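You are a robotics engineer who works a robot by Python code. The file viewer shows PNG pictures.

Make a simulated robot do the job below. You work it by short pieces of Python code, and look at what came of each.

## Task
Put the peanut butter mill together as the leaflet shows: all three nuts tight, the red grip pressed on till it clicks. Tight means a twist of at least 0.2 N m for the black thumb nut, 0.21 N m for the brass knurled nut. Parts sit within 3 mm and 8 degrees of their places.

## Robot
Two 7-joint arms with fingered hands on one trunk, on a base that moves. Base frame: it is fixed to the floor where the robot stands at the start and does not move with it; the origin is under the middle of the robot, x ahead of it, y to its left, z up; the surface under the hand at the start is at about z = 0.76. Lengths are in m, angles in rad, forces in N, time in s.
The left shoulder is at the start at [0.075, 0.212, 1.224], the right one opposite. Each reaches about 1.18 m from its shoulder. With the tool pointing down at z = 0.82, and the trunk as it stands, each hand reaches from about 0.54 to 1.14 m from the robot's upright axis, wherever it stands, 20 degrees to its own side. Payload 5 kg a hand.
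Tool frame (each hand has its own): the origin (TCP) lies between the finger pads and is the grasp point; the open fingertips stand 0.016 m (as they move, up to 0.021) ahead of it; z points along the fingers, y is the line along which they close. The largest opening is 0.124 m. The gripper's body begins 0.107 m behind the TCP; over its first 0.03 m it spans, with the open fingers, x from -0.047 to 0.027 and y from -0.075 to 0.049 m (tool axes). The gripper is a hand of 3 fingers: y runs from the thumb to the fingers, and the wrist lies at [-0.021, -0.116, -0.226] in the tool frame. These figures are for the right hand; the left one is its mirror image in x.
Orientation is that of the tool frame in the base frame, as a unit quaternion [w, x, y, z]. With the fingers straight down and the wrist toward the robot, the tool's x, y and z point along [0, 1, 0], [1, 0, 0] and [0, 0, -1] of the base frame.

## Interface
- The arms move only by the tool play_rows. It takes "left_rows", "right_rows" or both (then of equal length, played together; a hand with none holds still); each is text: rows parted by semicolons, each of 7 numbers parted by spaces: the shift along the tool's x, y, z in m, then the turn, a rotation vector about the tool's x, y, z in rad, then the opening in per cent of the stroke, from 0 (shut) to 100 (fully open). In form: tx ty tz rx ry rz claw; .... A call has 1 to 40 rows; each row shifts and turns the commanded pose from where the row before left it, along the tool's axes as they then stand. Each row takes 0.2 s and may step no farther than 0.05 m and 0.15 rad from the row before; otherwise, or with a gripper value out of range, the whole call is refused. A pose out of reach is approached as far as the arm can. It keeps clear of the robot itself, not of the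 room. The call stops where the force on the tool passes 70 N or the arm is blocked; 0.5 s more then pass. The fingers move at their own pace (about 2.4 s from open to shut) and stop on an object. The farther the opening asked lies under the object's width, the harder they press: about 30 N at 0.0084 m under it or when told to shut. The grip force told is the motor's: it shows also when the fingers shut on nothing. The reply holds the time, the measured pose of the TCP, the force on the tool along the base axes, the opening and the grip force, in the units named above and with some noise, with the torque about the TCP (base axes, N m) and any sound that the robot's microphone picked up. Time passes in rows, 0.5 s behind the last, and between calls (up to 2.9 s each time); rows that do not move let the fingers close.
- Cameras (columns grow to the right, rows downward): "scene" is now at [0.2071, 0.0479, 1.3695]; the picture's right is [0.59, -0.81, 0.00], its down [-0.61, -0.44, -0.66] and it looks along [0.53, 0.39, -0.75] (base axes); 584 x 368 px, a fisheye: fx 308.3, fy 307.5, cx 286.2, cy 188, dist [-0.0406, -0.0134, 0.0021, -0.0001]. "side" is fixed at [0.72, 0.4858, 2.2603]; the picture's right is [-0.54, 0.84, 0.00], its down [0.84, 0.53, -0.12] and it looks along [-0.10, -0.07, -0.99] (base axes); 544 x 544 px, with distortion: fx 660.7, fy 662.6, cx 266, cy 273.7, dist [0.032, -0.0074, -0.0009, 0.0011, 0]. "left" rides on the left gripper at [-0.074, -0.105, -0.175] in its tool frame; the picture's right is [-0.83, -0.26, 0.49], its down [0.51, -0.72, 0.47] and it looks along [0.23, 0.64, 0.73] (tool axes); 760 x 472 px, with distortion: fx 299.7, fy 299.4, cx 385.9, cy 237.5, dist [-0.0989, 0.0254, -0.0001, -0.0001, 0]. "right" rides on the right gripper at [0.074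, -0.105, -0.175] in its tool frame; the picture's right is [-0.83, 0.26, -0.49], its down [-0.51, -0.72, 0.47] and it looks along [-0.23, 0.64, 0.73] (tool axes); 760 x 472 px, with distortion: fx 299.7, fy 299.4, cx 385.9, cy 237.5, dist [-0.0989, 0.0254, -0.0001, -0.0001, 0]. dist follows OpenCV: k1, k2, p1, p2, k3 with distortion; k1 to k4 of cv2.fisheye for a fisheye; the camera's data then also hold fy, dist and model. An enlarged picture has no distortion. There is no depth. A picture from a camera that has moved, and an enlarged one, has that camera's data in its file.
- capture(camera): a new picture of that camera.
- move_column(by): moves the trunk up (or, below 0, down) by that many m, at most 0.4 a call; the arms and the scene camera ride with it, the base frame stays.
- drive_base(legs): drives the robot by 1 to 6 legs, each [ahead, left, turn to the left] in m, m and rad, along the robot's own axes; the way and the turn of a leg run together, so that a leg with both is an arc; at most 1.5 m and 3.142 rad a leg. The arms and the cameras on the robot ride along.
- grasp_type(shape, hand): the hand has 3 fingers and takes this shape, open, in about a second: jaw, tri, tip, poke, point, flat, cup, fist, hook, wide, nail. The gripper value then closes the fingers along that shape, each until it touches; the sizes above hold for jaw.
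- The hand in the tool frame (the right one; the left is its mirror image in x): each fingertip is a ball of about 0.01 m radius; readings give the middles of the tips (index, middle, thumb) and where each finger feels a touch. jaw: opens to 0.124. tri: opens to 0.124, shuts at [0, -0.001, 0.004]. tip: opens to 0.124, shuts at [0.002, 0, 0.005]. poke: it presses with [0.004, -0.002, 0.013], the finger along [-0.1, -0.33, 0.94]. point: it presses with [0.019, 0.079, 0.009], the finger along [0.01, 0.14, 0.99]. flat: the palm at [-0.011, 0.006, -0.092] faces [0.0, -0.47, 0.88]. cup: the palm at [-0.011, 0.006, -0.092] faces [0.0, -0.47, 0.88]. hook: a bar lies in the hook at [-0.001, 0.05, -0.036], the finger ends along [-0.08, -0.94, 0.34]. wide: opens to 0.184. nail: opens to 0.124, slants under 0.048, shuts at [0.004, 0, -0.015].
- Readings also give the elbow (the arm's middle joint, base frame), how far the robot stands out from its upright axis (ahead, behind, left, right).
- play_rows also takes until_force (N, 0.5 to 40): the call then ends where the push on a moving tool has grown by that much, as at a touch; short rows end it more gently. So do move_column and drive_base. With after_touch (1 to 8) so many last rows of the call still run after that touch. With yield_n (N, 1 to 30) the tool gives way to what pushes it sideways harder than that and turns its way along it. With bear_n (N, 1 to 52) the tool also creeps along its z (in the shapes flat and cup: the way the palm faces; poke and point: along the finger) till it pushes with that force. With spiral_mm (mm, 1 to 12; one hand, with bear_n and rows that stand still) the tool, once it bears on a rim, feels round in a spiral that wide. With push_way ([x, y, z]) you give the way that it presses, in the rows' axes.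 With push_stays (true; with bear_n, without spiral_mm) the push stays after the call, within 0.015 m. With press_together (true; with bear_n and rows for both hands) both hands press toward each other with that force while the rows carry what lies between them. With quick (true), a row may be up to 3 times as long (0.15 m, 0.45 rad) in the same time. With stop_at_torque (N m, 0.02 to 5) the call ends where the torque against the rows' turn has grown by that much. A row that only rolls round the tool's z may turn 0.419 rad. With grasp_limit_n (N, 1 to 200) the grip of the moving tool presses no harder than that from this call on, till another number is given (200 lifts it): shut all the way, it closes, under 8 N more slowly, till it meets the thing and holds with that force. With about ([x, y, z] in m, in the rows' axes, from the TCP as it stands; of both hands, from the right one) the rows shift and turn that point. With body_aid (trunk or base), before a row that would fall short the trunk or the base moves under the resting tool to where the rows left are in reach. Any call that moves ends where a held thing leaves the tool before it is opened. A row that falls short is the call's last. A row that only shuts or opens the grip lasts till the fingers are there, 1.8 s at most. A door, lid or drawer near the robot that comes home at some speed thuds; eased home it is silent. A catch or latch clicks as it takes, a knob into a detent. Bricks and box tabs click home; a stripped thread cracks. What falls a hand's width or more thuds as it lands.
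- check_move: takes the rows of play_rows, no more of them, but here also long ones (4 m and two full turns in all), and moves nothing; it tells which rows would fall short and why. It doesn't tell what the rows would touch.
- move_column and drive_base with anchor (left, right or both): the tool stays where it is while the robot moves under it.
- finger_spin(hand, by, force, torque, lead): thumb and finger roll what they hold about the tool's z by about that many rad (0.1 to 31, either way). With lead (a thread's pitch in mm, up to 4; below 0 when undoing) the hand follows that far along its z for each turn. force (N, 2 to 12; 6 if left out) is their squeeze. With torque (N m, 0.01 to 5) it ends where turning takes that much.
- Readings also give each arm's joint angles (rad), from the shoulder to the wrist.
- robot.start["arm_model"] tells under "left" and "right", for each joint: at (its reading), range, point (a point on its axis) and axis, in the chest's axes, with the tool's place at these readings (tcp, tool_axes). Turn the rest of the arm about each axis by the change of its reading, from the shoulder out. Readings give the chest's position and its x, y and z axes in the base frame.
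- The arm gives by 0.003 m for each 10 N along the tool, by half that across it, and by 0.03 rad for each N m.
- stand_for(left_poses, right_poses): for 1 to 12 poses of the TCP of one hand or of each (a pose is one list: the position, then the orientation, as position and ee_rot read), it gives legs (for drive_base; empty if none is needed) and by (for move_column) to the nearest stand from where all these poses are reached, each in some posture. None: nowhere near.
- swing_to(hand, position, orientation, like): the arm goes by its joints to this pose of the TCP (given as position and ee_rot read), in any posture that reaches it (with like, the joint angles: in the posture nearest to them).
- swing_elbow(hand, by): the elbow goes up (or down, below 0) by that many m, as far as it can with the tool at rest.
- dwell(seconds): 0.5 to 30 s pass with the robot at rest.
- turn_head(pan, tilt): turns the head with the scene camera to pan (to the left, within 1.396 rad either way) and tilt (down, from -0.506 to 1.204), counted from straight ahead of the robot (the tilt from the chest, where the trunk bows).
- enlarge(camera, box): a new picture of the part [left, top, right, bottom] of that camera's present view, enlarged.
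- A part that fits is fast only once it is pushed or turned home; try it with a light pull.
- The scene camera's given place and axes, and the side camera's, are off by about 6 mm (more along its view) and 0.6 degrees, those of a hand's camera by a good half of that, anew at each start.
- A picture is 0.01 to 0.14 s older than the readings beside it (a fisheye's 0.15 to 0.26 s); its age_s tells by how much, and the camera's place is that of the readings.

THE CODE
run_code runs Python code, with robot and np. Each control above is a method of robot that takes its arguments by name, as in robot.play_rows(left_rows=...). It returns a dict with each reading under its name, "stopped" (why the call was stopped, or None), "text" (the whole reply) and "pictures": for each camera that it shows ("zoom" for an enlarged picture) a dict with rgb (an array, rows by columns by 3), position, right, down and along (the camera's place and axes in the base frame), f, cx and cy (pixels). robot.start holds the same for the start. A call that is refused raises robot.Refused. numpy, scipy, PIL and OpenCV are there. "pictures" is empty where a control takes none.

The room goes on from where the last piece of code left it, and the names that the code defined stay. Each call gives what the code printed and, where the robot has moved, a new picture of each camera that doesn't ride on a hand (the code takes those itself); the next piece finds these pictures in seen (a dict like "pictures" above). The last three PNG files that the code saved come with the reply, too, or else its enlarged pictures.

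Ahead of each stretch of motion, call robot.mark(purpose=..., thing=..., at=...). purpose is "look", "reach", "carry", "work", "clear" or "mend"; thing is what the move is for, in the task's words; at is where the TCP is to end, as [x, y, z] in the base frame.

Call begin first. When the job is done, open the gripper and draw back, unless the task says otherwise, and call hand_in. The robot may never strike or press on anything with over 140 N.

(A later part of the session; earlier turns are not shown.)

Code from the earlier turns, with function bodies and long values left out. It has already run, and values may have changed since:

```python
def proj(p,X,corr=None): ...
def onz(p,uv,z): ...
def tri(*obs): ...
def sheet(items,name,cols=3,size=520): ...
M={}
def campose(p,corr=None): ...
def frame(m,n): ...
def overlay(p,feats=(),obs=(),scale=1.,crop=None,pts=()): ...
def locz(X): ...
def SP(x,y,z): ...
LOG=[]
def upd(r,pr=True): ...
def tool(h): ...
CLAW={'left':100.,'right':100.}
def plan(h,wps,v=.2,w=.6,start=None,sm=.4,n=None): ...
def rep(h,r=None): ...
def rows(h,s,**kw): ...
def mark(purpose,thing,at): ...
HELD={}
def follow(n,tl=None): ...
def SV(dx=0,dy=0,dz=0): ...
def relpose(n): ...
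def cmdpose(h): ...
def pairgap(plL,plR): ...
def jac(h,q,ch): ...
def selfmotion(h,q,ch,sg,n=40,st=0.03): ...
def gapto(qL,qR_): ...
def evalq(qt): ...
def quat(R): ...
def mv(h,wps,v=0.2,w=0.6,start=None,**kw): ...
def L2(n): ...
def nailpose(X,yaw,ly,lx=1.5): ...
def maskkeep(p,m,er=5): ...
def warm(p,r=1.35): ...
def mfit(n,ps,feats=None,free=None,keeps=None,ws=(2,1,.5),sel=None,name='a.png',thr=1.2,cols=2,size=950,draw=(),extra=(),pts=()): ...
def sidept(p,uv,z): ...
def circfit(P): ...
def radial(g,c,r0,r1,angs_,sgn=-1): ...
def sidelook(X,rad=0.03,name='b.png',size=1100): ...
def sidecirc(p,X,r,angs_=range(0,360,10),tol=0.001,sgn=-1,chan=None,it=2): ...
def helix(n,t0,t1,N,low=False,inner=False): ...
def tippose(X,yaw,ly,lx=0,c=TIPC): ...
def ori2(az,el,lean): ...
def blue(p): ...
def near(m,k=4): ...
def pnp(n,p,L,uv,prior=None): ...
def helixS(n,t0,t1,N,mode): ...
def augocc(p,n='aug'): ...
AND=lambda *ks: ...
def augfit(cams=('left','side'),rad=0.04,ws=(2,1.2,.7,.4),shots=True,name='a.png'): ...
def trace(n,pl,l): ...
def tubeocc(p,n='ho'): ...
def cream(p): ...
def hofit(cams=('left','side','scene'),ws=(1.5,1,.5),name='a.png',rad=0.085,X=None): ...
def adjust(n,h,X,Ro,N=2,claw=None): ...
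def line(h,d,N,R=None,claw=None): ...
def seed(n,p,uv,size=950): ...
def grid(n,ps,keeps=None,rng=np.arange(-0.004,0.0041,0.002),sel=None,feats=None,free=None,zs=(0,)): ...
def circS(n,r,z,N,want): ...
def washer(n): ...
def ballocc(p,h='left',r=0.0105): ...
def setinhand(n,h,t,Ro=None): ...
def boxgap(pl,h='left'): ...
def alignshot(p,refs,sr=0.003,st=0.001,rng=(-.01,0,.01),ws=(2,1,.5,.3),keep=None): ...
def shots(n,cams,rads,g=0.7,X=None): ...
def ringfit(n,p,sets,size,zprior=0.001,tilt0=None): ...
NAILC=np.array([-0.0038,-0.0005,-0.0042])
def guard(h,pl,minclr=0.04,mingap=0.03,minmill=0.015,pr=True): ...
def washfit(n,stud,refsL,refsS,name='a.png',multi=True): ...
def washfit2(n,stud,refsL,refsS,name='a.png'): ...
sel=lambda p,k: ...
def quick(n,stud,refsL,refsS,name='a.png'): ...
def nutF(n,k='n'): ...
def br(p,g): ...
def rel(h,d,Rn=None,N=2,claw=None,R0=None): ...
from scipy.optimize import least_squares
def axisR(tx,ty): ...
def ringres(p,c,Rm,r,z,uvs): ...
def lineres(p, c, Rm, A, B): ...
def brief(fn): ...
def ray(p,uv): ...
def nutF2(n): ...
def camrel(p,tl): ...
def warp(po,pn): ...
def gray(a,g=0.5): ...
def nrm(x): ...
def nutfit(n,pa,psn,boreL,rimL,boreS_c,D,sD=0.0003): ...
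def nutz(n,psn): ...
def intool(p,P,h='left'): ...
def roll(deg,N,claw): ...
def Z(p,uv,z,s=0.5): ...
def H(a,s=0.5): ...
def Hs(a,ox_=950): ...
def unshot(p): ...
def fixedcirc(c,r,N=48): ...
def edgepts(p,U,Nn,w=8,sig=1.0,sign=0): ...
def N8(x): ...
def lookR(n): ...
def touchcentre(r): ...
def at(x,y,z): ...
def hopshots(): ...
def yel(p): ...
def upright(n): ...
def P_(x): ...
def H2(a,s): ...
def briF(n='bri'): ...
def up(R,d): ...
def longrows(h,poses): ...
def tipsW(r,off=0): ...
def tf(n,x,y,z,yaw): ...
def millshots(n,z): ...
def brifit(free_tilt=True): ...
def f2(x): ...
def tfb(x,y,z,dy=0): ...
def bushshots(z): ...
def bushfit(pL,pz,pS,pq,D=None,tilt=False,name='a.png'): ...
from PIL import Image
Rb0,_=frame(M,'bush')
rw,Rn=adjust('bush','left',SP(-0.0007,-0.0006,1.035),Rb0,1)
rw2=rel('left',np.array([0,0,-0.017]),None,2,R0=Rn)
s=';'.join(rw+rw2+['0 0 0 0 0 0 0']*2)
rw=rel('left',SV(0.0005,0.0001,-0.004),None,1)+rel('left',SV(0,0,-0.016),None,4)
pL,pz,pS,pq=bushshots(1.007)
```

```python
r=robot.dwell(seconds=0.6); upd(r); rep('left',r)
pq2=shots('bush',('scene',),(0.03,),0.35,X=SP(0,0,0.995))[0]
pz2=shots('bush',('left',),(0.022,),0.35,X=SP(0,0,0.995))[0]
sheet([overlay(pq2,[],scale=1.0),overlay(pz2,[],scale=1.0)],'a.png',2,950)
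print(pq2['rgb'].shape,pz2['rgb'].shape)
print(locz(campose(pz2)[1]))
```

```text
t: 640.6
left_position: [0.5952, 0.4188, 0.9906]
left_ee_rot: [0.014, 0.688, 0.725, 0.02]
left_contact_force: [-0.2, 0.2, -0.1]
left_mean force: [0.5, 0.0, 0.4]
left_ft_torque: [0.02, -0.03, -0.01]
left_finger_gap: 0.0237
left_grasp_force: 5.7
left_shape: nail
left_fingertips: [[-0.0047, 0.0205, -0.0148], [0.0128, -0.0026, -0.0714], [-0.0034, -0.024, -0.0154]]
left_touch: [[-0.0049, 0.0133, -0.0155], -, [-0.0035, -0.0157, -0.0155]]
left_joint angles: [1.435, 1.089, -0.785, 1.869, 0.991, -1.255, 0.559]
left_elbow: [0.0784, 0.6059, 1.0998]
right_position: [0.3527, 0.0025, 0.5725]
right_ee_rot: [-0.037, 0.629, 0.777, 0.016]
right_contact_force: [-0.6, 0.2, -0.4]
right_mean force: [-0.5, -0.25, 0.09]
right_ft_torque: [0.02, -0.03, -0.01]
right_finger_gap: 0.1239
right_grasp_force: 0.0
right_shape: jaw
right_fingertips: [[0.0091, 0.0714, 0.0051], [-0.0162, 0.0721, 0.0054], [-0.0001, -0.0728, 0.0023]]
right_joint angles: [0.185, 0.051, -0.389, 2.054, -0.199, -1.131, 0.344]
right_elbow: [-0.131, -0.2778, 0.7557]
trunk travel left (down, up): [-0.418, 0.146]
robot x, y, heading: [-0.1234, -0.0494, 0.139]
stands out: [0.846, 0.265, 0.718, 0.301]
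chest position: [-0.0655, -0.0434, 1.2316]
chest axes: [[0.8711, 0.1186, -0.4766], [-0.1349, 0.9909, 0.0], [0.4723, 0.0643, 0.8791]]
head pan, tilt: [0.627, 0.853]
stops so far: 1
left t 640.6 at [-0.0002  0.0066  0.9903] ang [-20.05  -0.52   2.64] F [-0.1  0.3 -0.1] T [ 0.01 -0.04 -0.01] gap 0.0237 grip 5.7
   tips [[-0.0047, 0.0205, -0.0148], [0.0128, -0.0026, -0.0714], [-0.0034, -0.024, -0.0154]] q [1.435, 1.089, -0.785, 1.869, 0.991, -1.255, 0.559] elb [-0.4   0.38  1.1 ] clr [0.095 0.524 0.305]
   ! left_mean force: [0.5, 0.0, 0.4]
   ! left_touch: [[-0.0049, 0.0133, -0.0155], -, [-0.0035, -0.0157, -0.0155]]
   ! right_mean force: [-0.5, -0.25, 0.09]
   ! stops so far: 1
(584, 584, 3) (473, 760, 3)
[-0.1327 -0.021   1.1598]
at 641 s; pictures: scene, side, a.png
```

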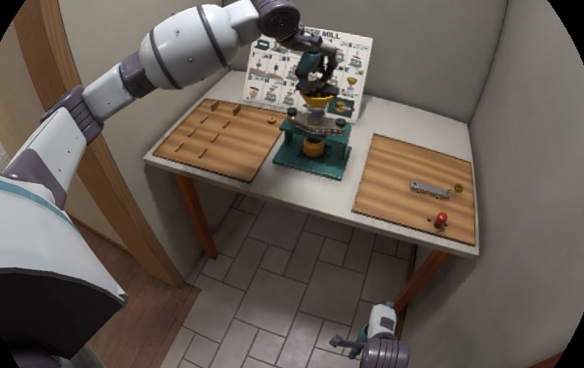

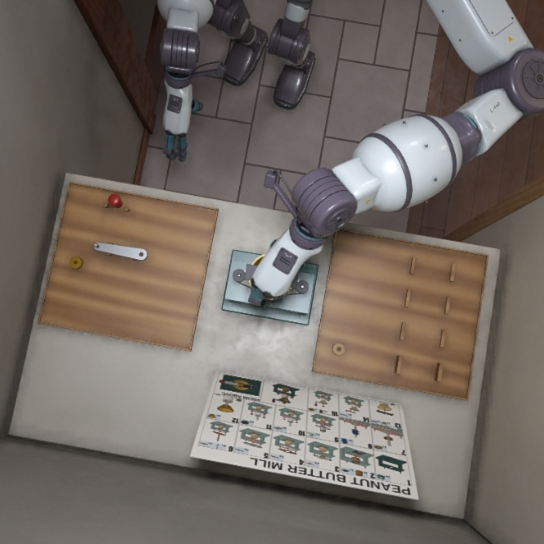

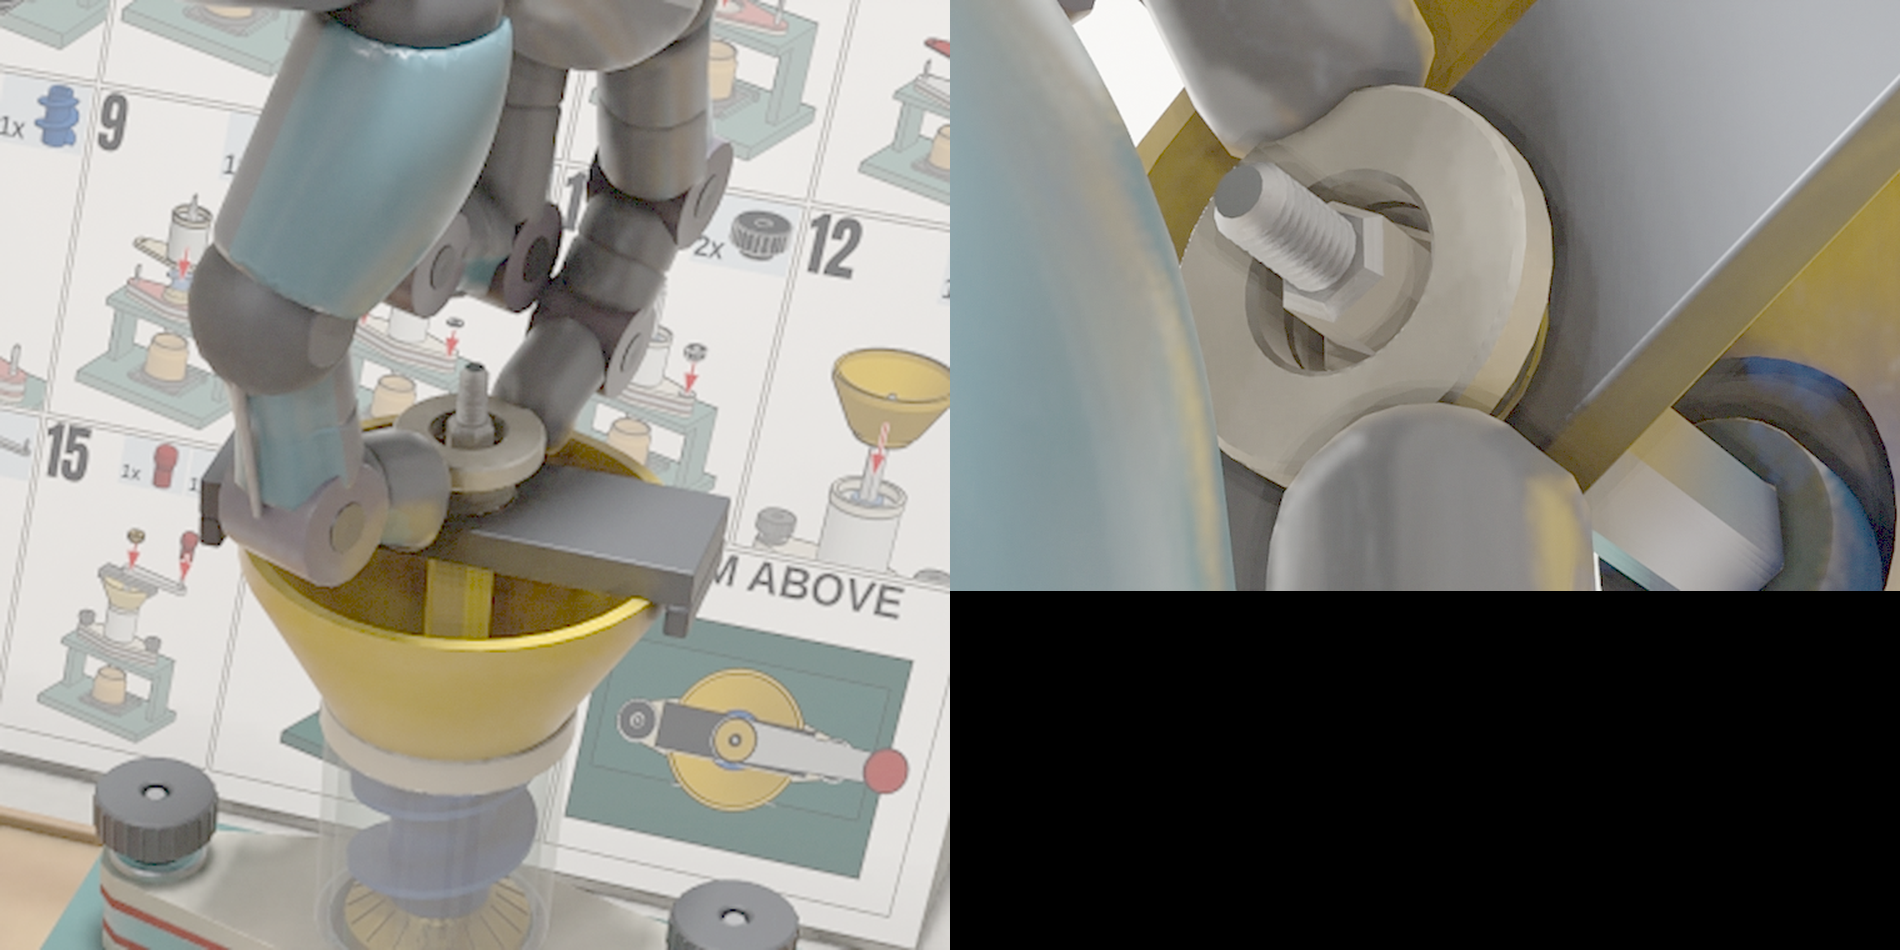

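```python
pz3=unshot(shots('bush',('left',),(0.032,),0.45,X=SP(-0.001,-0.003,0.999))[0])
im=overlay(pz3,[],scale=2.0)
print(type(im))
im=im if isinstance(im,Image.Image) else Image.fromarray(im)
im.save('a.png'); print(im.size)
```

```text
<class 'PIL.Image.Image'>
(1520, 946)
at 641 s; pictures: a.png
```

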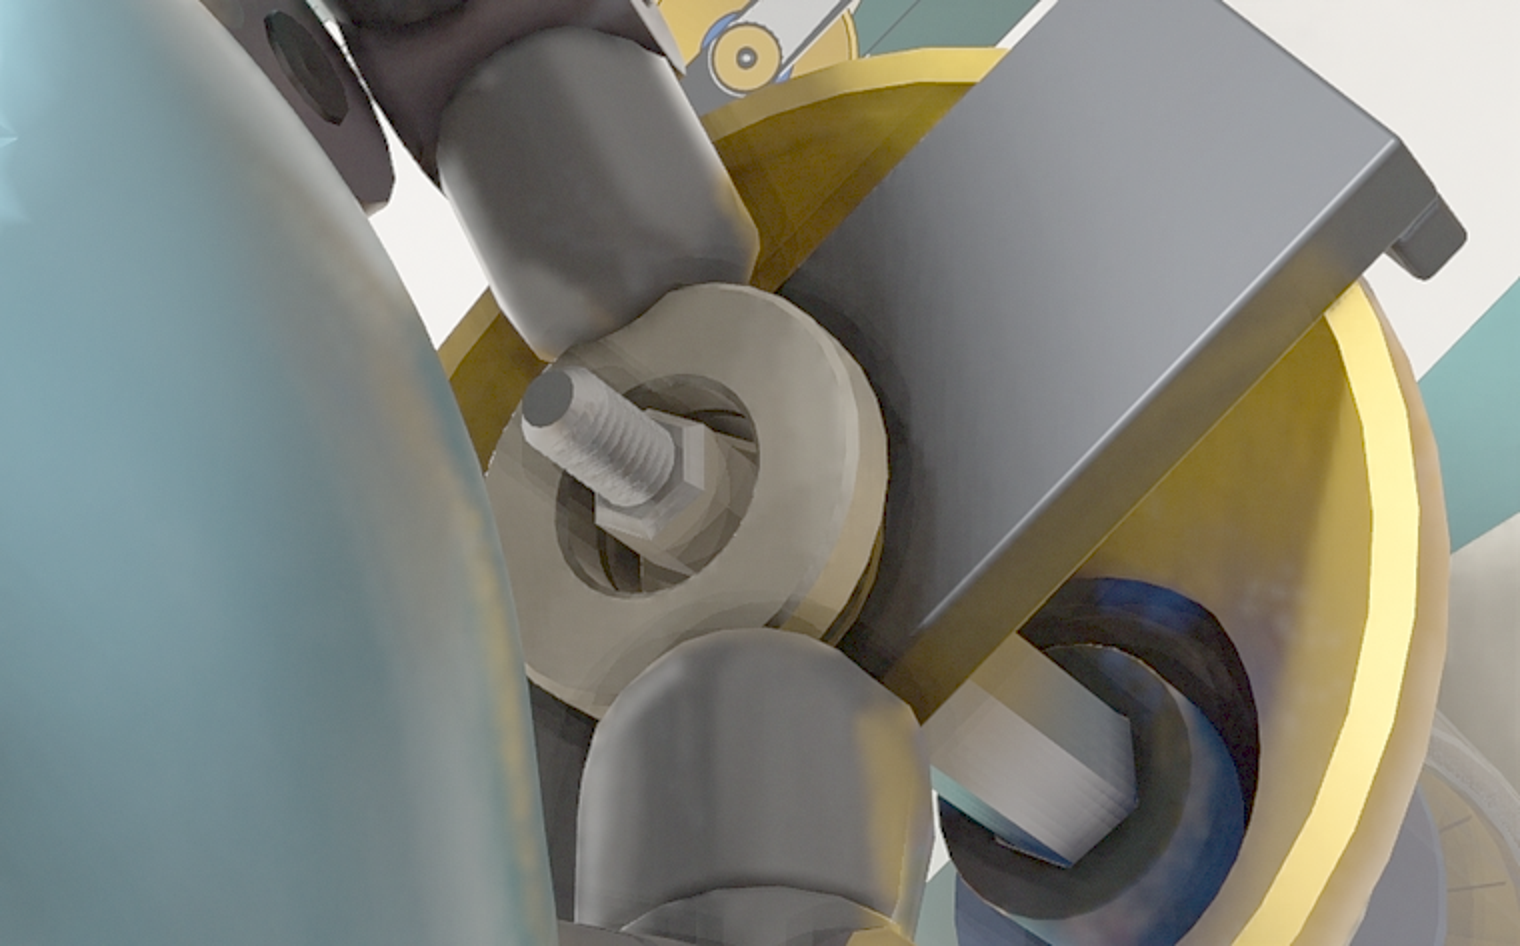

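```python
def L_z(p,pts,z,s=2.0): return np.array([locz(onz(p,np.array(u)/s-0.25,z)) for u in pts])
def cfit(P):
    A=np.c_[2*P[:,0],2*P[:,1],np.ones(len(P))]; s=np.linalg.lstsq(A,(P[:,:2]**2).sum(1),rcond=None)[0]
    r=np.sqrt(s[2]+s[0]**2+s[1]**2); return s[:2],r,np.linalg.norm(P[:,:2]-s[:2],axis=1)-r
np.set_printoptions(precision=4,suppress=True)
zt=0.9948
far=L_z(pz3,[(790,280),(880,183),(980,80),(1055,0)],zt); near=L_z(pz3,[(930,616),(1100,444),(1250,290),(1392,141)],zt)
end=L_z(pz3,[(1225,0),(1310,68),(1396,136)],zt)
print(far,near,end,sep='\n')
for zb in (1.0063,1.0068,1.0073):
    bore=L_z(pz3,[(690,374),(735,392),(757,440),(752,495),(722,555),(680,588),(630,599),(585,585),(560,545),(556,505),(640,382)],zb)
    c,r_,e=cfit(bore); print(zb,c,r_,np.abs(e).max())
    fl=L_z(pz3,[(720,284),(770,292),(815,335),(840,395),(845,460),(828,530),(790,595),(530,682),(595,718),(680,290)],zb)
    c,r_,e=cfit(fl); print(' flange',c,r_,np.abs(e).max())
print('stem bottom',L_z(pz3,[(882,540),(872,590),(850,625),(835,645)],zt))
print('tip',L_z(pz3,[(547,398)],1.0216))
```

```text
[[ 0.0127 -0.0125  0.9948]
 [ 0.0131 -0.0222  0.9948]
 [ 0.0131 -0.0326  0.9948]
 [ 0.0134 -0.0407  0.9948]]
[[-0.0167 -0.004   0.9948]
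 [-0.0167 -0.0199  0.9948]
 [-0.0167 -0.0341  0.9948]
 [-0.0164 -0.0477  0.9948]]
[[ 0.002  -0.0483  0.9948]
 [-0.0074 -0.0482  0.9948]
 [-0.0164 -0.0481  0.9948]]
1.0063 [-0.0016  0.0028] 0.008078963570195273 0.00019956165911231942
 flange [-0.0014  0.0035] 0.015207778994029917 0.0006609289636856416
1.0068 [-0.0021  0.0027] 0.008052646149115964 0.0001989115821353915
 flange [-0.0018  0.0034] 0.015158239282656137 0.0006587759714497838
1.0073 [-0.0025  0.0026] 0.008026328728036663 0.0001982615051584792
 flange [-0.0022  0.0033] 0.015108699571282304 0.0006566229792138601
stem bottom [[-0.0096 -0.005   0.9948]
 [-0.0119 -0.0022  0.9948]
 [-0.0126  0.0004  0.9948]
 [-0.0129  0.0021  0.9948]]
tip [[-0.0034  0.0023  1.0216]]
at 641 s; pictures: none, as the robot has not moved
```

```python
r=rows('left',';'.join(['0 0 0 0 0 0 0']*9),bear_n=3)
follow('bush'); relpose('bush')
```

```text
left t 642.6 at [0.0002 0.0045 0.9906] ang [-20.11  -0.45   2.57] F [ 0.6 -0.9  1.2] T [ 0.03  0.04 -0.01] gap 0.0234 grip 6.0
   tips [[-0.0051, 0.0198, -0.0134], [0.0128, -0.0026, -0.0714], [-0.0032, -0.0242, -0.0166]] q [1.435, 1.087, -0.785, 1.868, 0.991, -1.257, 0.559] elb [-0.4   0.38  1.1 ] clr [0.096 0.523 0.305]
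   ! left_mean force: [0.46, -0.24, 3.01]
   ! left_touch: [[-0.0045, 0.0145, -0.0142], -, [-0.001, -0.0154, -0.0134]]
   ! right_mean force: [0.01, -0.04, -0.17]
   ! left joints allow a turn about the tool's z of: [3.316, -2.443]
   ! stops so far: 1
bush at [-0.0017 -0.0002  1.0078] yaw -22.87 top leans (x,y) deg [ 0.34 -0.48]
at 643 s; pictures: scene, side
```

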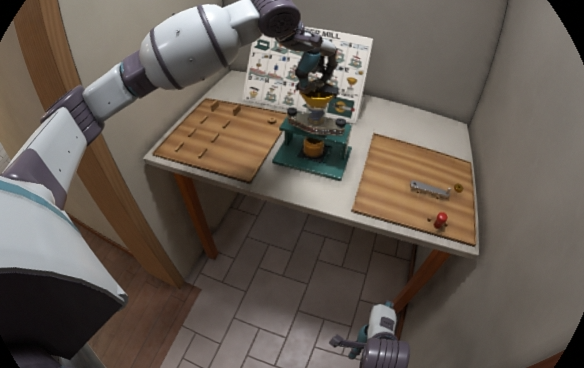

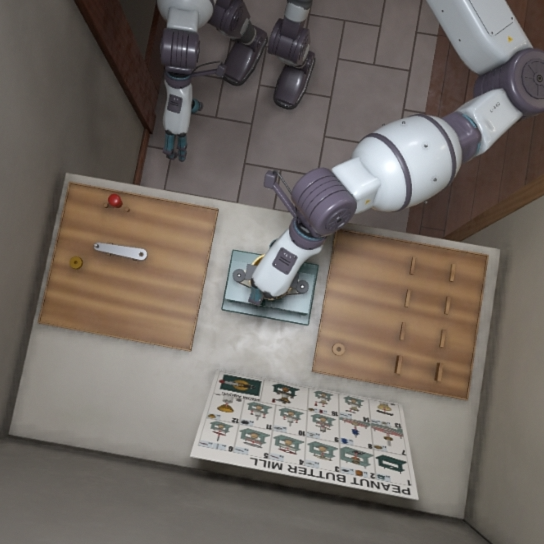

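```python
print(NAILC)
pq2=shots('bush',('scene',),(0.03,),0.35,X=SP(0,0,0.995))[0]
print(pq2['f'],pq2['rgb'].shape)
u=proj(pq2,SP(0,0,0.998)); print(u)
u=np.ravel(u)
im=Image.fromarray(pq2['rgb']).crop((int(u[0]-110),int(u[1]-70),int(u[0]+110),int(u[1]+70))).resize((1540,980),Image.BICUBIC); im.save('a.png')
for e in LOG[-40:]:
    if isinstance(e,dict) and e.get('left_shape')=='nail': print(e['t'],e['left_finger_gap'],e['left_fingertips'][0],e['left_fingertips'][2])
```

```text
[-0.0038 -0.0005 -0.0042]
2178.6 (584, 584, 3)
[289.6844 291.1388]
621.3 0.1123 [0.0006, 0.0698, 0.0034] [-0.0005, -0.0727, 0.002]
626.1 0.0411 [-0.0043, 0.0299, -0.0151] [-0.0026, -0.0314, -0.0163]
626.6 0.0411 [-0.0043, 0.0299, -0.0151] [-0.0026, -0.0314, -0.0163]
629.4 0.0405 [-0.0043, 0.0299, -0.0151] [-0.0038, -0.0315, -0.0163]
631.1 0.0243 [-0.0049, 0.0209, -0.0153] [-0.003, -0.0241, -0.0166]
632.4 0.0238 [-0.0047, 0.0205, -0.0148] [-0.0028, -0.0246, -0.0164]
636.6 0.0237 [-0.0047, 0.0205, -0.0148] [-0.0037, -0.0241, -0.0156]
637.1 0.0237 [-0.0047, 0.0205, -0.0148] [-0.0037, -0.0241, -0.0156]
638.5 0.0237 [-0.0047, 0.0205, -0.0148] [-0.0037, -0.0241, -0.0156]
640.0 0.0237 [-0.0047, 0.0205, -0.0148] [-0.0041, -0.0235, -0.0174]
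640.6 0.0237 [-0.0047, 0.0205, -0.0148] [-0.0034, -0.024, -0.0154]
642.6 0.0234 [-0.0051, 0.0198, -0.0134] [-0.0032, -0.0242, -0.0166]
at 643 s; pictures: a.png
```

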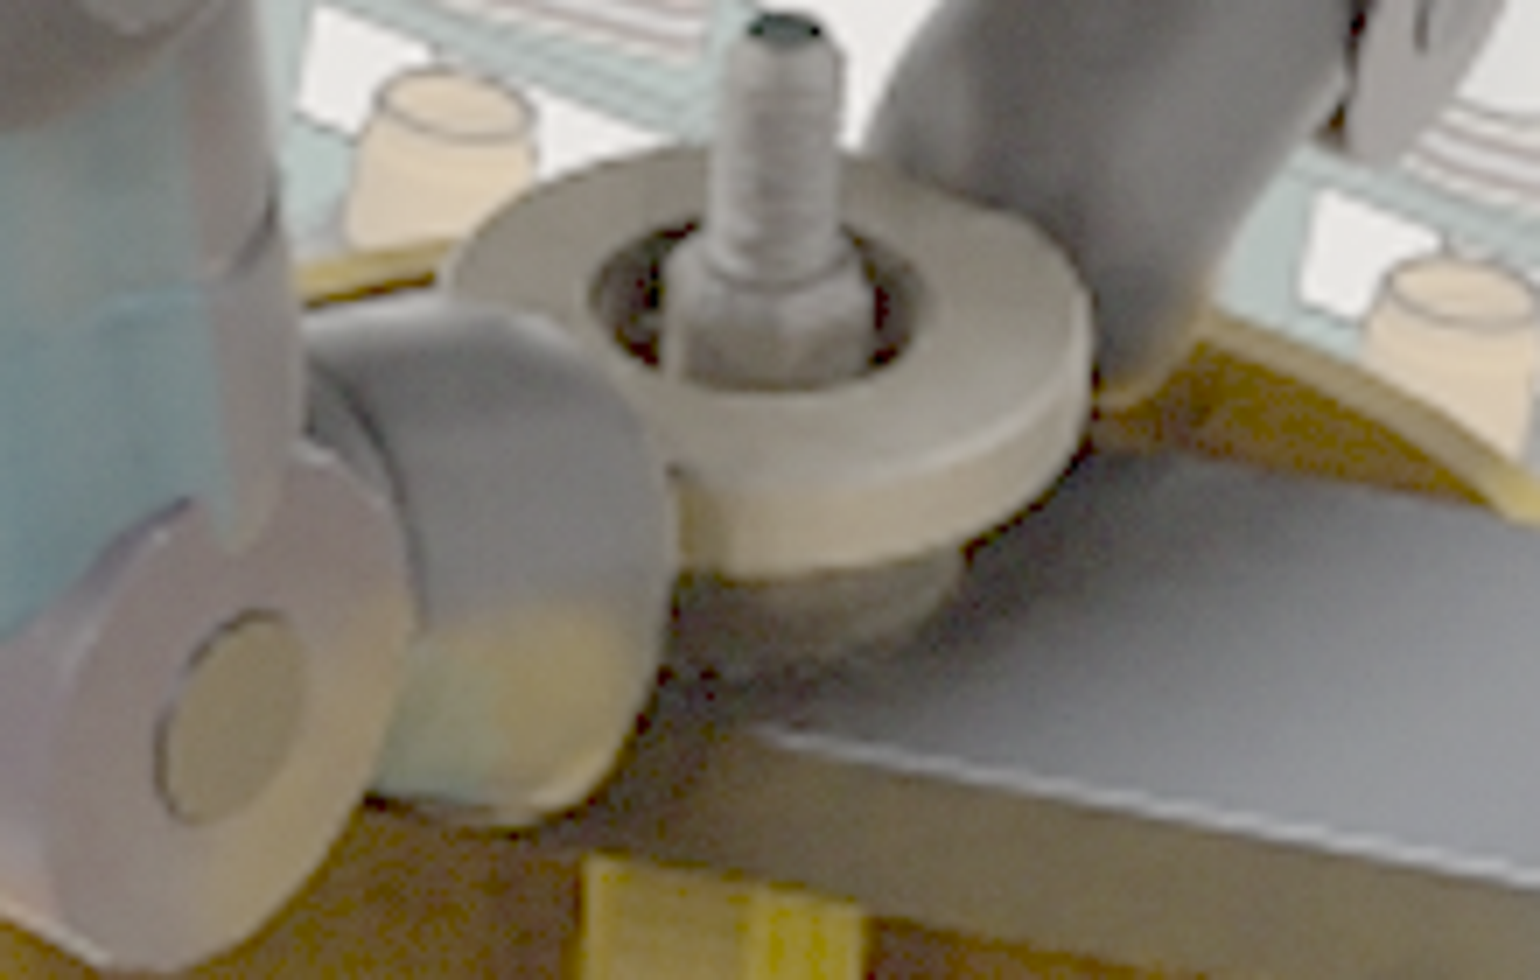

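```python
mark('clear','bush',SP(0.001,0.004,0.992))
r=rows('left','0 0 -0.0005 0 0 0 33;0 0 0 0 0 0 33;0 0 0 0 0 0 33')
CLAW['left']=33
def zoomat(cam,X,rad,g=0.45,name=None,size=1000):
    p=unshot(shots('bush',(cam,),(rad,),g,X=X)[0])
    return p
pq2=zoomat('scene',SP(0,0,0.995),0.03,0.4); pz3=zoomat('left',SP(-0.001,-0.003,0.999),0.032)
def cropat(p,X,hw,hh,sc):
    u=np.ravel(proj(p,X)); return Image.fromarray(p['rgb']).crop((int(u[0]-hw),int(u[1]-hh),int(u[0]+hw),int(u[1]+hh))).resize((int(2*hw*sc),int(2*hh*sc)),Image.BICUBIC)
cropat(pq2,SP(0,0,0.998),110,70,6).save('a.png')
overlay(pz3,[],scale=1.6).save('b.png')
```

```text
left t 644.2 at [0.0002 0.0044 0.9906] ang [-20.13  -0.44   2.62] F [ 1.  -0.2 -0.3] T [ 0.   -0.02 -0.01] gap 0.0414 grip 0.0
   tips [[-0.0027, 0.0313, -0.0138], [0.013, -0.005, -0.0572], [-0.0028, -0.0307, -0.0155]] q [1.435, 1.087, -0.784, 1.869, 0.99, -1.257, 0.559] elb [-0.4   0.38  1.1 ] clr [0.096 0.523 0.305]
   ! left_mean force: [-0.13, 0.01, 0.06]
   ! right_mean force: [-0.29, 0.14, -0.22]
   ! left joints allow a turn about the tool's z of: [3.316, -2.443]
   ! stops so far: 1
at 644 s; pictures: scene, side, a.png, b.png
```

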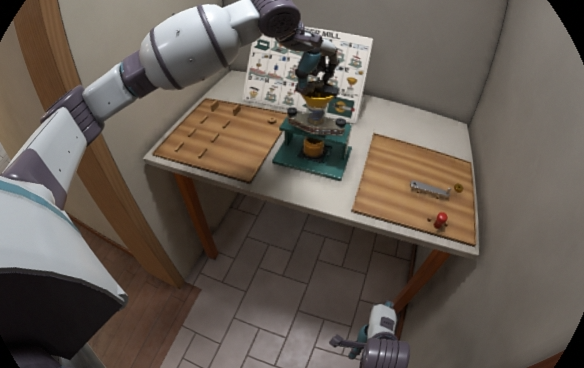

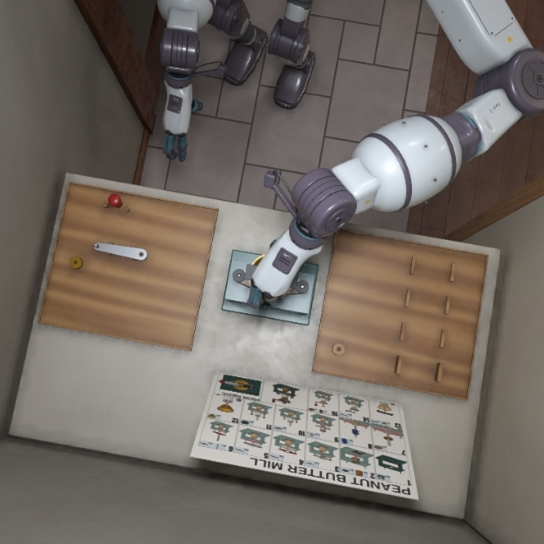

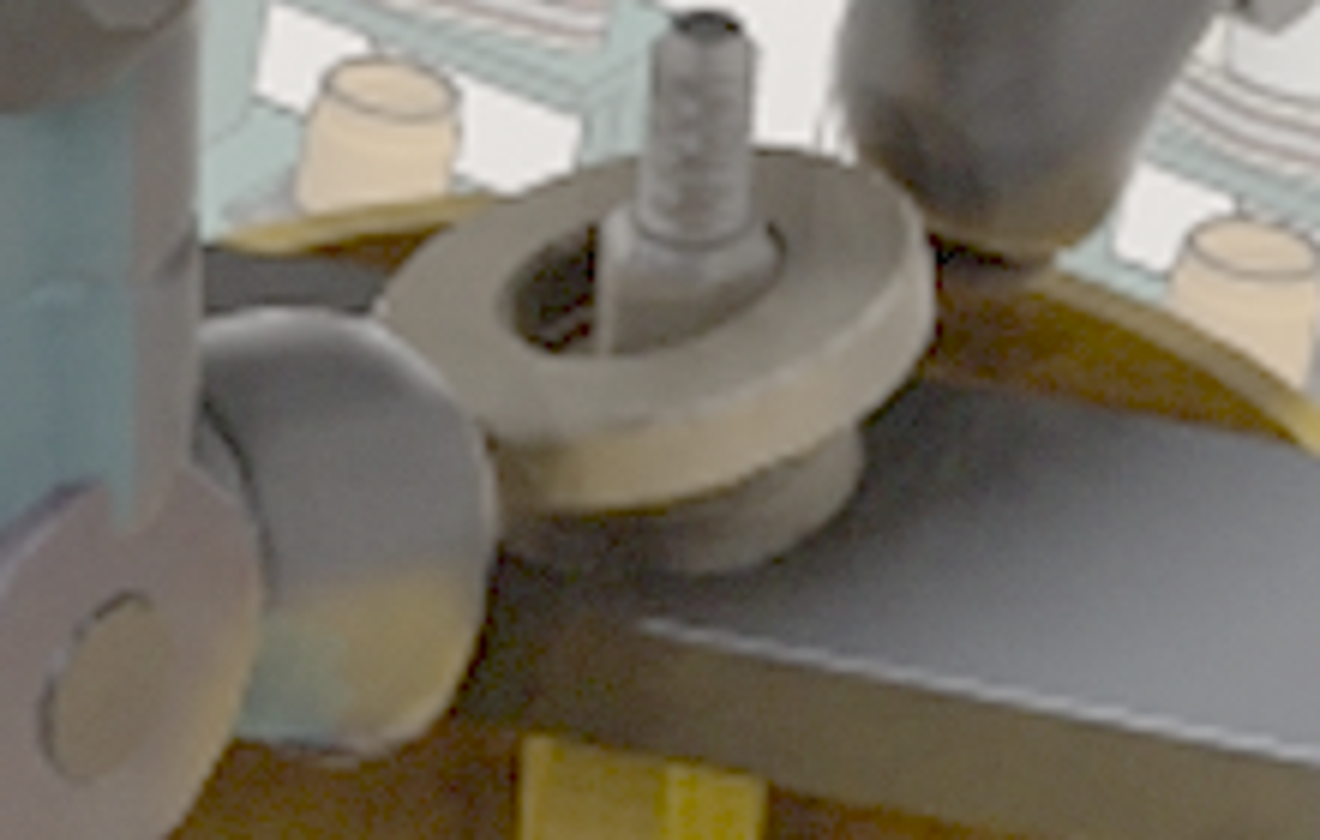

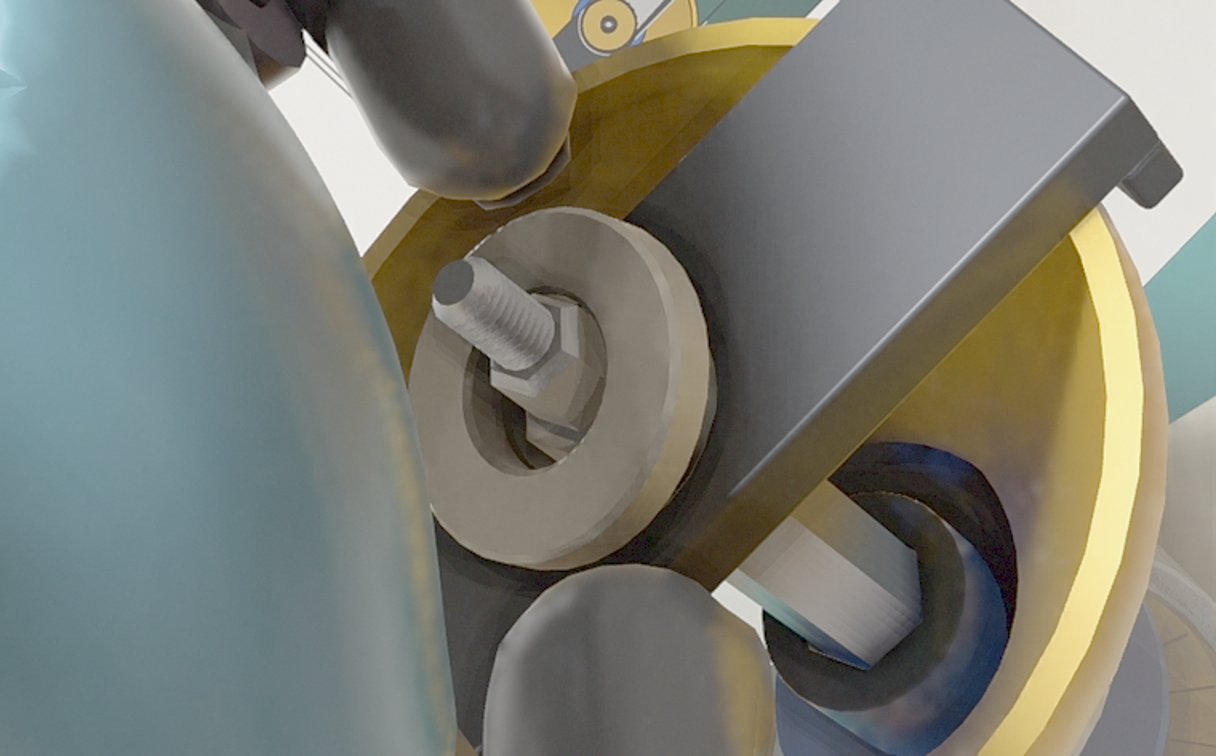

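```python
HELD.pop('bush',None)
pq2=zoomat('scene',SP(0,0,0.995),0.03,0.4); pz3=zoomat('left',SP(-0.001,-0.003,0.999),0.026)
cropat(pq2,SP(0,0,0.998),80,55,9).save('a.png')
overlay(pz3,[],scale=2).save('b.png')
print(proj(pq2,SP(0,0,0.998)))
```

```text
[289.6902 291.0111]
at 644 s; pictures: a.png, b.png
```

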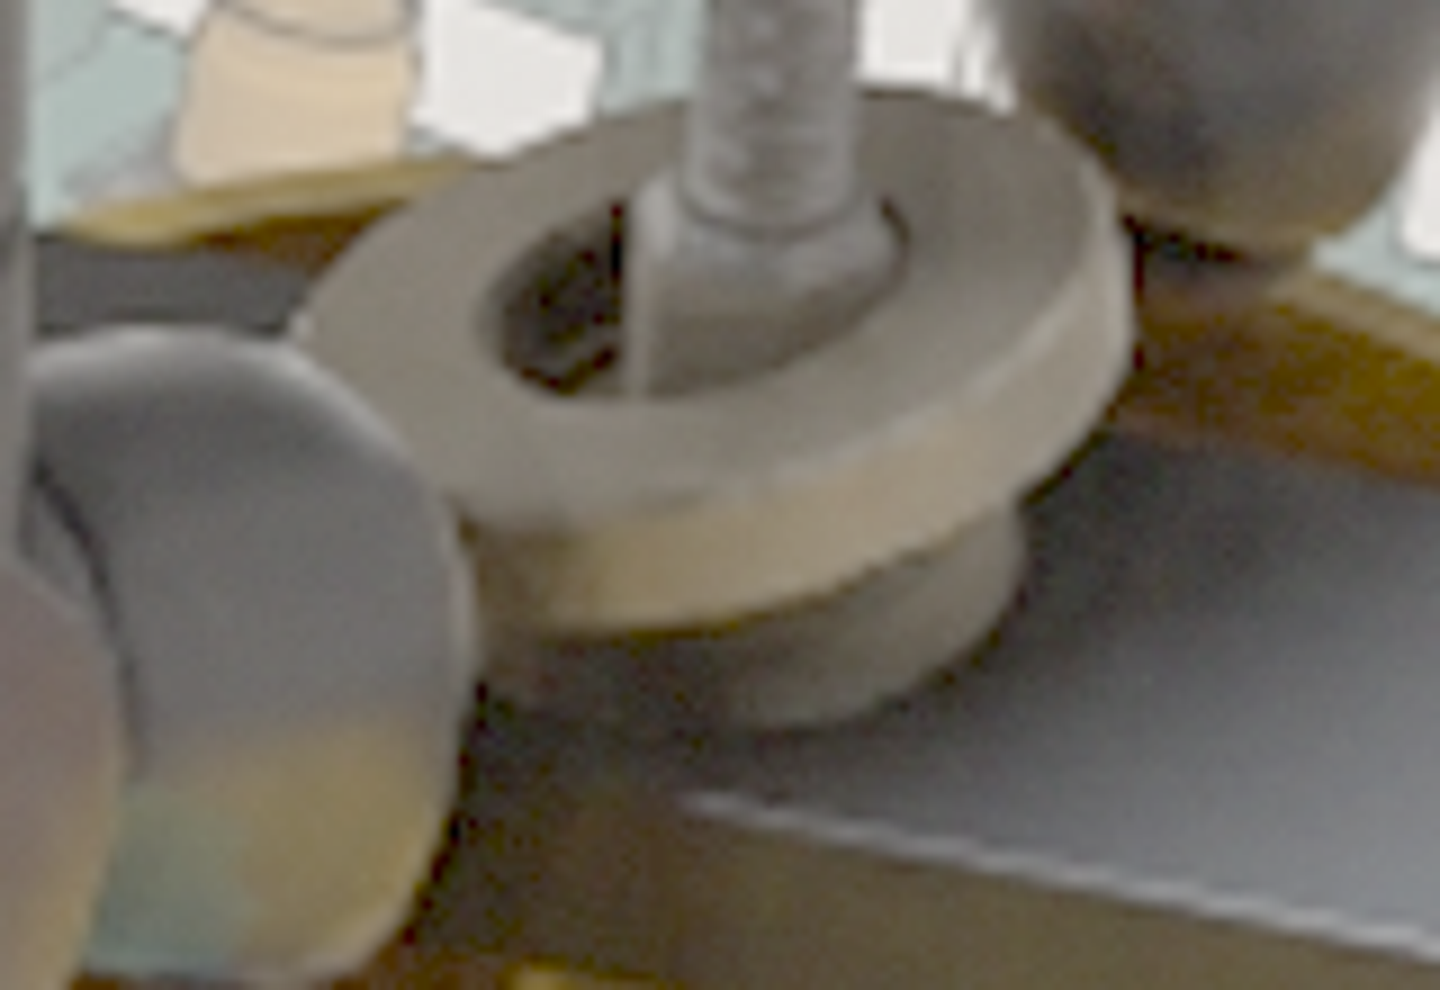

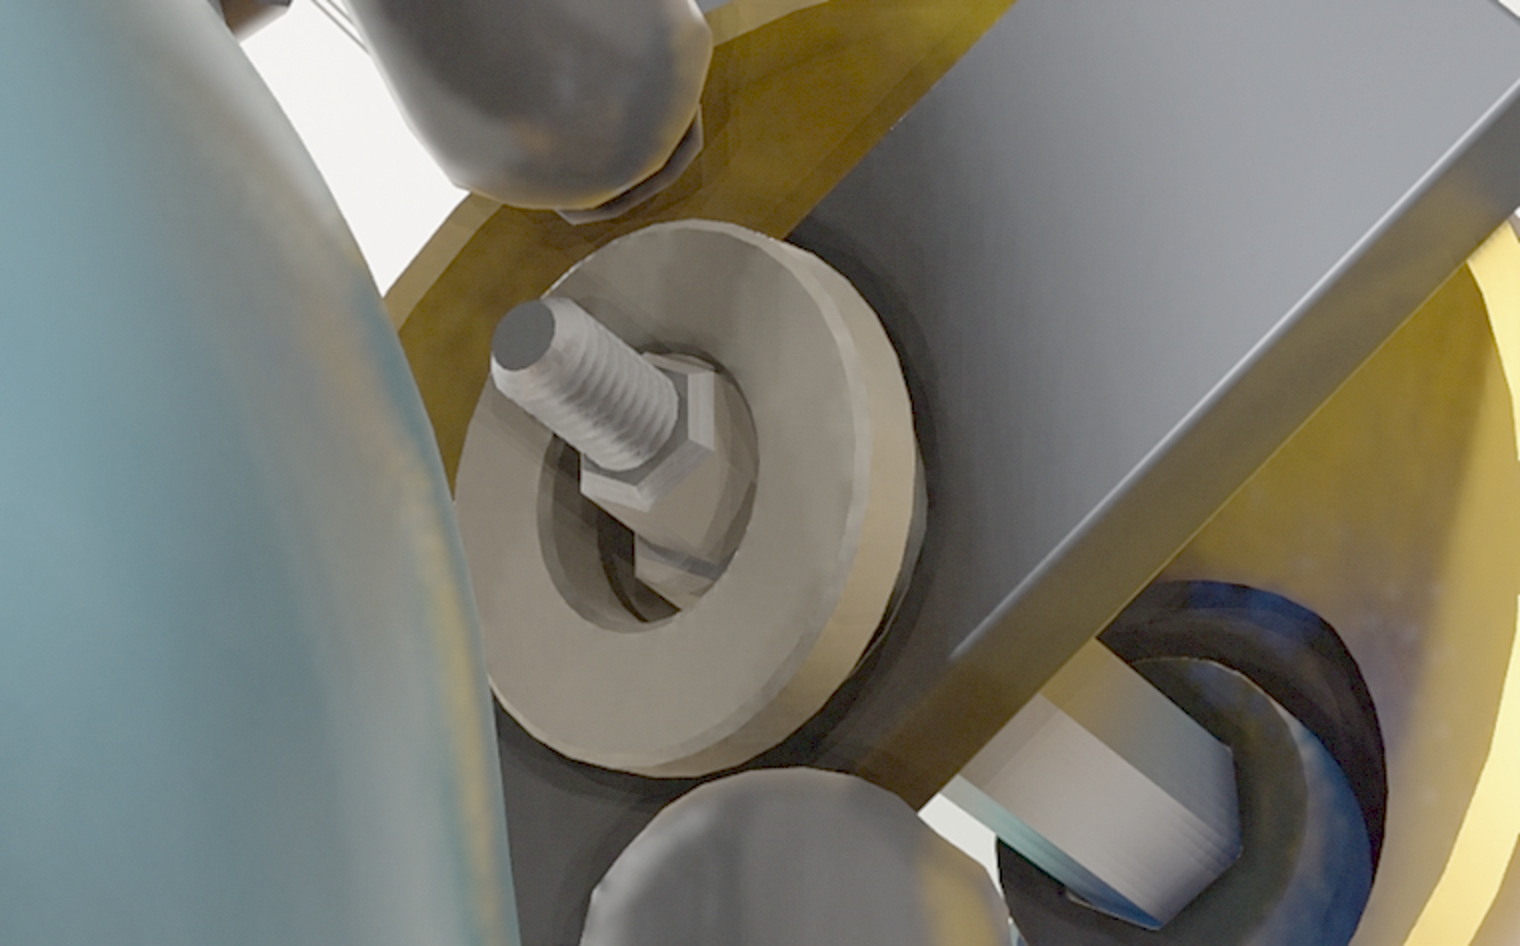

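```python
u0=np.ravel(proj(pq2,SP(0,0,0.998))); ox,oy=int(u0[0]-80),int(u0[1]-55)
sS=lambda u:np.array([ox+(u[0]+0.5)/9-0.5,oy+(u[1]+0.5)/9-0.5]); sL=lambda u:np.array(u)/2-0.25
Lfl=[(690,221),(620,238),(560,280),(470,430),(455,520),(500,700),(560,748),(640,762),(720,735),(790,670),(845,540),(858,440),(845,340),(800,262),(750,232)]
Lbo=[(700,352),(740,385),(760,460),(745,530),(700,595),(630,632),(575,608),(545,560),(538,500),(550,445)]
Lbot=[(905,380),(916,460),(905,560),(860,665),(790,738),(700,776)]
Sfl=[(300,320),(350,245),(480,160),(670,100),(900,88),(1040,115),(1098,200),(1060,300),(940,400),(760,478),(560,520)]
Sbo=[(480,325),(510,260),(600,203),(890,195),(912,245),(870,320),(760,380),(620,400),(520,380)]
Sbot=[(560,630),(720,625),(900,555),(1040,485),(1120,390)]
Sst=[(1025,560),(990,635),(900,700),(780,728)]
def cres(p,c,n,r,uvs):
    out=[]
    C=campose(p)[1]
    th=np.linspace(0,2*np.pi,721); a=np.cross(n,[0,0,1.]); a=a/np.linalg.norm(a) if np.linalg.norm(a)>1e-6 else np.array([1.,0,0]); b=np.cross(n,a)
    P=c+r*(np.outer(np.cos(th),a)+np.outer(np.sin(th),b)); U=proj(p,P)
    for u in uvs:
        d=np.linalg.norm(U-u,axis=1); i=min(max(d.argmin(),1),719); t=U[i+1]-U[i-1]; t/=np.linalg.norm(t); out.append((u-U[i])@[-t[1],t[0]])
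    return np.array(out)
def lres(p,A,B,uvs):
    a,b=proj(p,np.array([A,B])); t=(b-a)/np.linalg.norm(b-a); return np.array([(u-a)@[-t[1],t[0]] for u in uvs])
def model(v):
    c=SP(v[0]*1e-3,v[1]*1e-3,1.0+v[2]*1e-3); n=SV(np.tan(np.radians(v[3])),np.tan(np.radians(v[4])),1); n=n/np.linalg.norm(n); return c,n
kL=pz3['f']/0.22*1e-3; kS=pq2['f']/0.75*1e-3
def f(v):
    c,n=model(v); dL=v[5:7]; dS=v[7:9]; tipP=SP(v[9]*1e-3,v[10]*1e-3,1.0216); rf,rb,rs,hs=v[11:15]*1e-3
    l=lambda us:[sL(u)+dL for u in us]; s=lambda us:[sS(u)+dS for u in us]
    o=[cres(pz3,c,n,rf-0.0003,l(Lfl))/kL,cres(pz3,c,n,rb,l(Lbo))/kL,cres(pz3,c-0.004*n,n,rf,l(Lbot))/kL,
       cres(pq2,c,n,rf-0.0003,s(Sfl))/kS,cres(pq2,c,n,rb,s(Sbo))/kS,cres(pq2,c-0.004*n,n,rf,s(Sbot))/kS,cres(pq2,c-hs*n,n,rs,s(Sst))/kS,
       (np.ravel(proj(pz3,tipP))-l([(523,336)])[0])/kL*2,
       lres(pq2,SP(v[9]*1e-3,v[10]*1e-3,1.02),SP(v[9]*1e-3,v[10]*1e-3,1.01),s([(778,50),(772,150)]))/kS*2,
       lres(pz3,SP(-0.0150,0,zt),SP(-0.0150,-0.04,zt),l([(965,643),(1250,353),(1500,98)]))/kL,
       lres(pz3,SP(0.0142,0,zt),SP(0.0142,-0.04,zt),l([(790,236),(900,122),(1012,3)]))/kL,
       lres(pz3,SP(-0.01,-0.0509,zt),SP(0.01,-0.0509,zt),l([(1500,0),(1519,17)]))/kL,
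       lres(pq2,SP(-0.0150,0,zt),SP(-0.0150,-0.04,zt),s([(710,798),(1100,880),(1430,948)]))/kS,
       lres(pq2,SP(0.0142,0,zt),SP(0.0142,-0.04,zt),s([(1150,425),(1420,482),(60,238)]))/kS,
       [(v[13]-10)*0.3,(v[14]-12)*0.2]]
    return np.concatenate(o)
s_=least_squares(f,[0,3,4,0,18,0,0,0,0,0,0,14.9,8,10,12]); print(s_.x.round(2)); print(f(s_.x).round(1))
c,n=model(s_.x)
nl=np.array([np.tan(np.radians(s_.x[3])),np.tan(np.radians(s_.x[4])),1]); nl/=np.linalg.norm(nl); cl=locz(c)
up=np.array([0,0,1.])-nl*nl[2]; up/=np.linalg.norm(up)
print('top',cl,'stem bottom centre',cl-nl*s_.x[14]*1e-3,'high stem edge',cl-nl*s_.x[14]*1e-3+up*s_.x[13]*1e-3,'low flange under',cl-nl*0.004-up*0.0149,'high flange top',cl+up*0.0149)
```

```text
[ -0.83   0.88   5.75  -2.54  13.69   2.35 -11.82   2.51   1.57  -1.13  -1.51  15.19   7.88  10.07  12.17]
[ 0.1  0.  -0.1 -0.2 -0.3 -0.  -0.1 -0.   0.1  0.1 -0.4 -0.3 -0.   0.3  0.1 -0.   0.1  0.  -0.2 -0.4  0.   0.   0.2  0.2  0.2  0.1  0.1  0.2  0.3  0.2 -0.  -0.2  0.1  0.1 -0.2 -0.4 -0.  -0.4 -0.5
 -0.4 -0.2  0.3 -0.1  0.3  0.4  0.3 -0.1 -0.1 -0.1 -0.3 -0.4  0.3  0.7  0.2  0.5  0.3 -0.1  0.2  0.2 -0.3  0.1 -0.1  0.  -0.2  0.2  0.2  0.2 -0.1 -0.1 -0.4  0.  -0.1 -0.   0.2  0.4 -0.5 -0.3  0.1
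  0.   0. ]
top [-0.0008  0.0009  1.0058] stem bottom centre [-0.0003 -0.002   0.9939] high stem edge [ 0.0014 -0.0116  0.9964] low flange under [-0.0033  0.0142  0.9983] high flange top [ 0.0018 -0.0133  1.0093]
at 644 s; pictures: none, as the robot has not moved
```

```python
X,R=cmdpose('left')
tI=np.array([-0.0035,0.0305,-0.0148])
# where the hand camera says the hand stands relative to the bridge (from the last fit)
Xm,Rm_=tool('left')
print('index now',locz(Xm+Rm_@tI), 'cmd',locz(X+R@tI))
dLfit=np.array([-0.0004,0.0001])-np.array([-0.0018,0.0028])
print('offset of the camera-based frame',dLfit)
goalI=SP(0.004,-0.0165,1.025)
cur=Xm+Rm_@tI+SV(*dLfit,0)*0.7
d=goalI-cur; print(locz(cur),locz(goalI))
mark('mend','bush',X+d)
pl=plan('left',[(X+[0,0,d[2]],R,{'v':0.08,'claw':33}),(X+d,R,{'v':0.08,'claw':33})])
print(guard('left',pl))
print(pl[0])
```

```text
index now [ 0.027  -0.0092  1.0067] cmd [ 0.0276 -0.0086  1.0065]
offset of the camera-based frame [ 0.0014 -0.0027]
[ 0.0279 -0.0111  1.0067] [ 0.004  -0.0165  1.025 ]
guard: rows 5 clr [0.092 0.52  0.307] armgap 0.463 mill 0.107(row 1) margin 0.58(j4) err 0.0000 q [ 1.44  1.11 -0.77  1.94  1.   -1.29  0.6 ]
None
(array([0.5952, 0.4175, 0.9906]), array([[-0.051 ,  0.9977,  0.0453],
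       [ 0.9987,  0.0506,  0.0099],
       [ 0.0076,  0.0457, -0.9989]]))
at 644 s; pictures: scene, side
```

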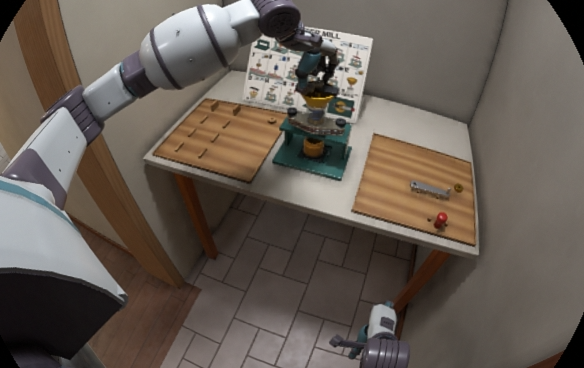

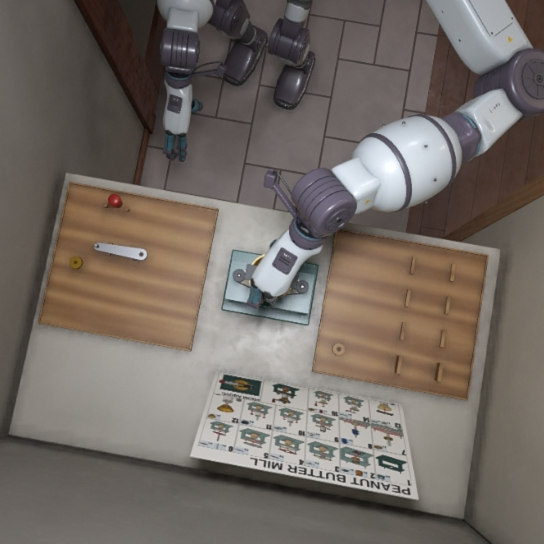

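```python
dL=s_.x[5:7]; dS=s_.x[7:9]
Pn=tri((pz3,sL((640,197))+dL),(pq2,sS((1215,280))+dS)); print(Pn)
Pn=Pn[0] if isinstance(Pn,tuple) else Pn
print('nail edge',locz(Pn))
for P in (SP(0.0279,-0.0111,1.0067),):
    print((np.ravel(proj(pz3,P))-dL+0.25)*2, (np.ravel(proj(pq2,P))-dS-[ox,oy]+0.5)*9)
print(locz(onz(pz3,sL((580,222))+dL,locz(Pn)[2])),locz(onz(pz3,sL((700,150))+dL,locz(Pn)[2])))
```

```text
(array([0.6266, 0.4155, 0.9927]), array([0.0017, 0.0017]))
nail edge [ 0.0284 -0.0097  0.9927]
[546.8452  53.7572] [1240.6237  -54.219 ]
[ 0.0296 -0.0044  0.9927] [ 0.0265 -0.0131  0.9927]
at 644 s; pictures: none, as the robot has not moved
```

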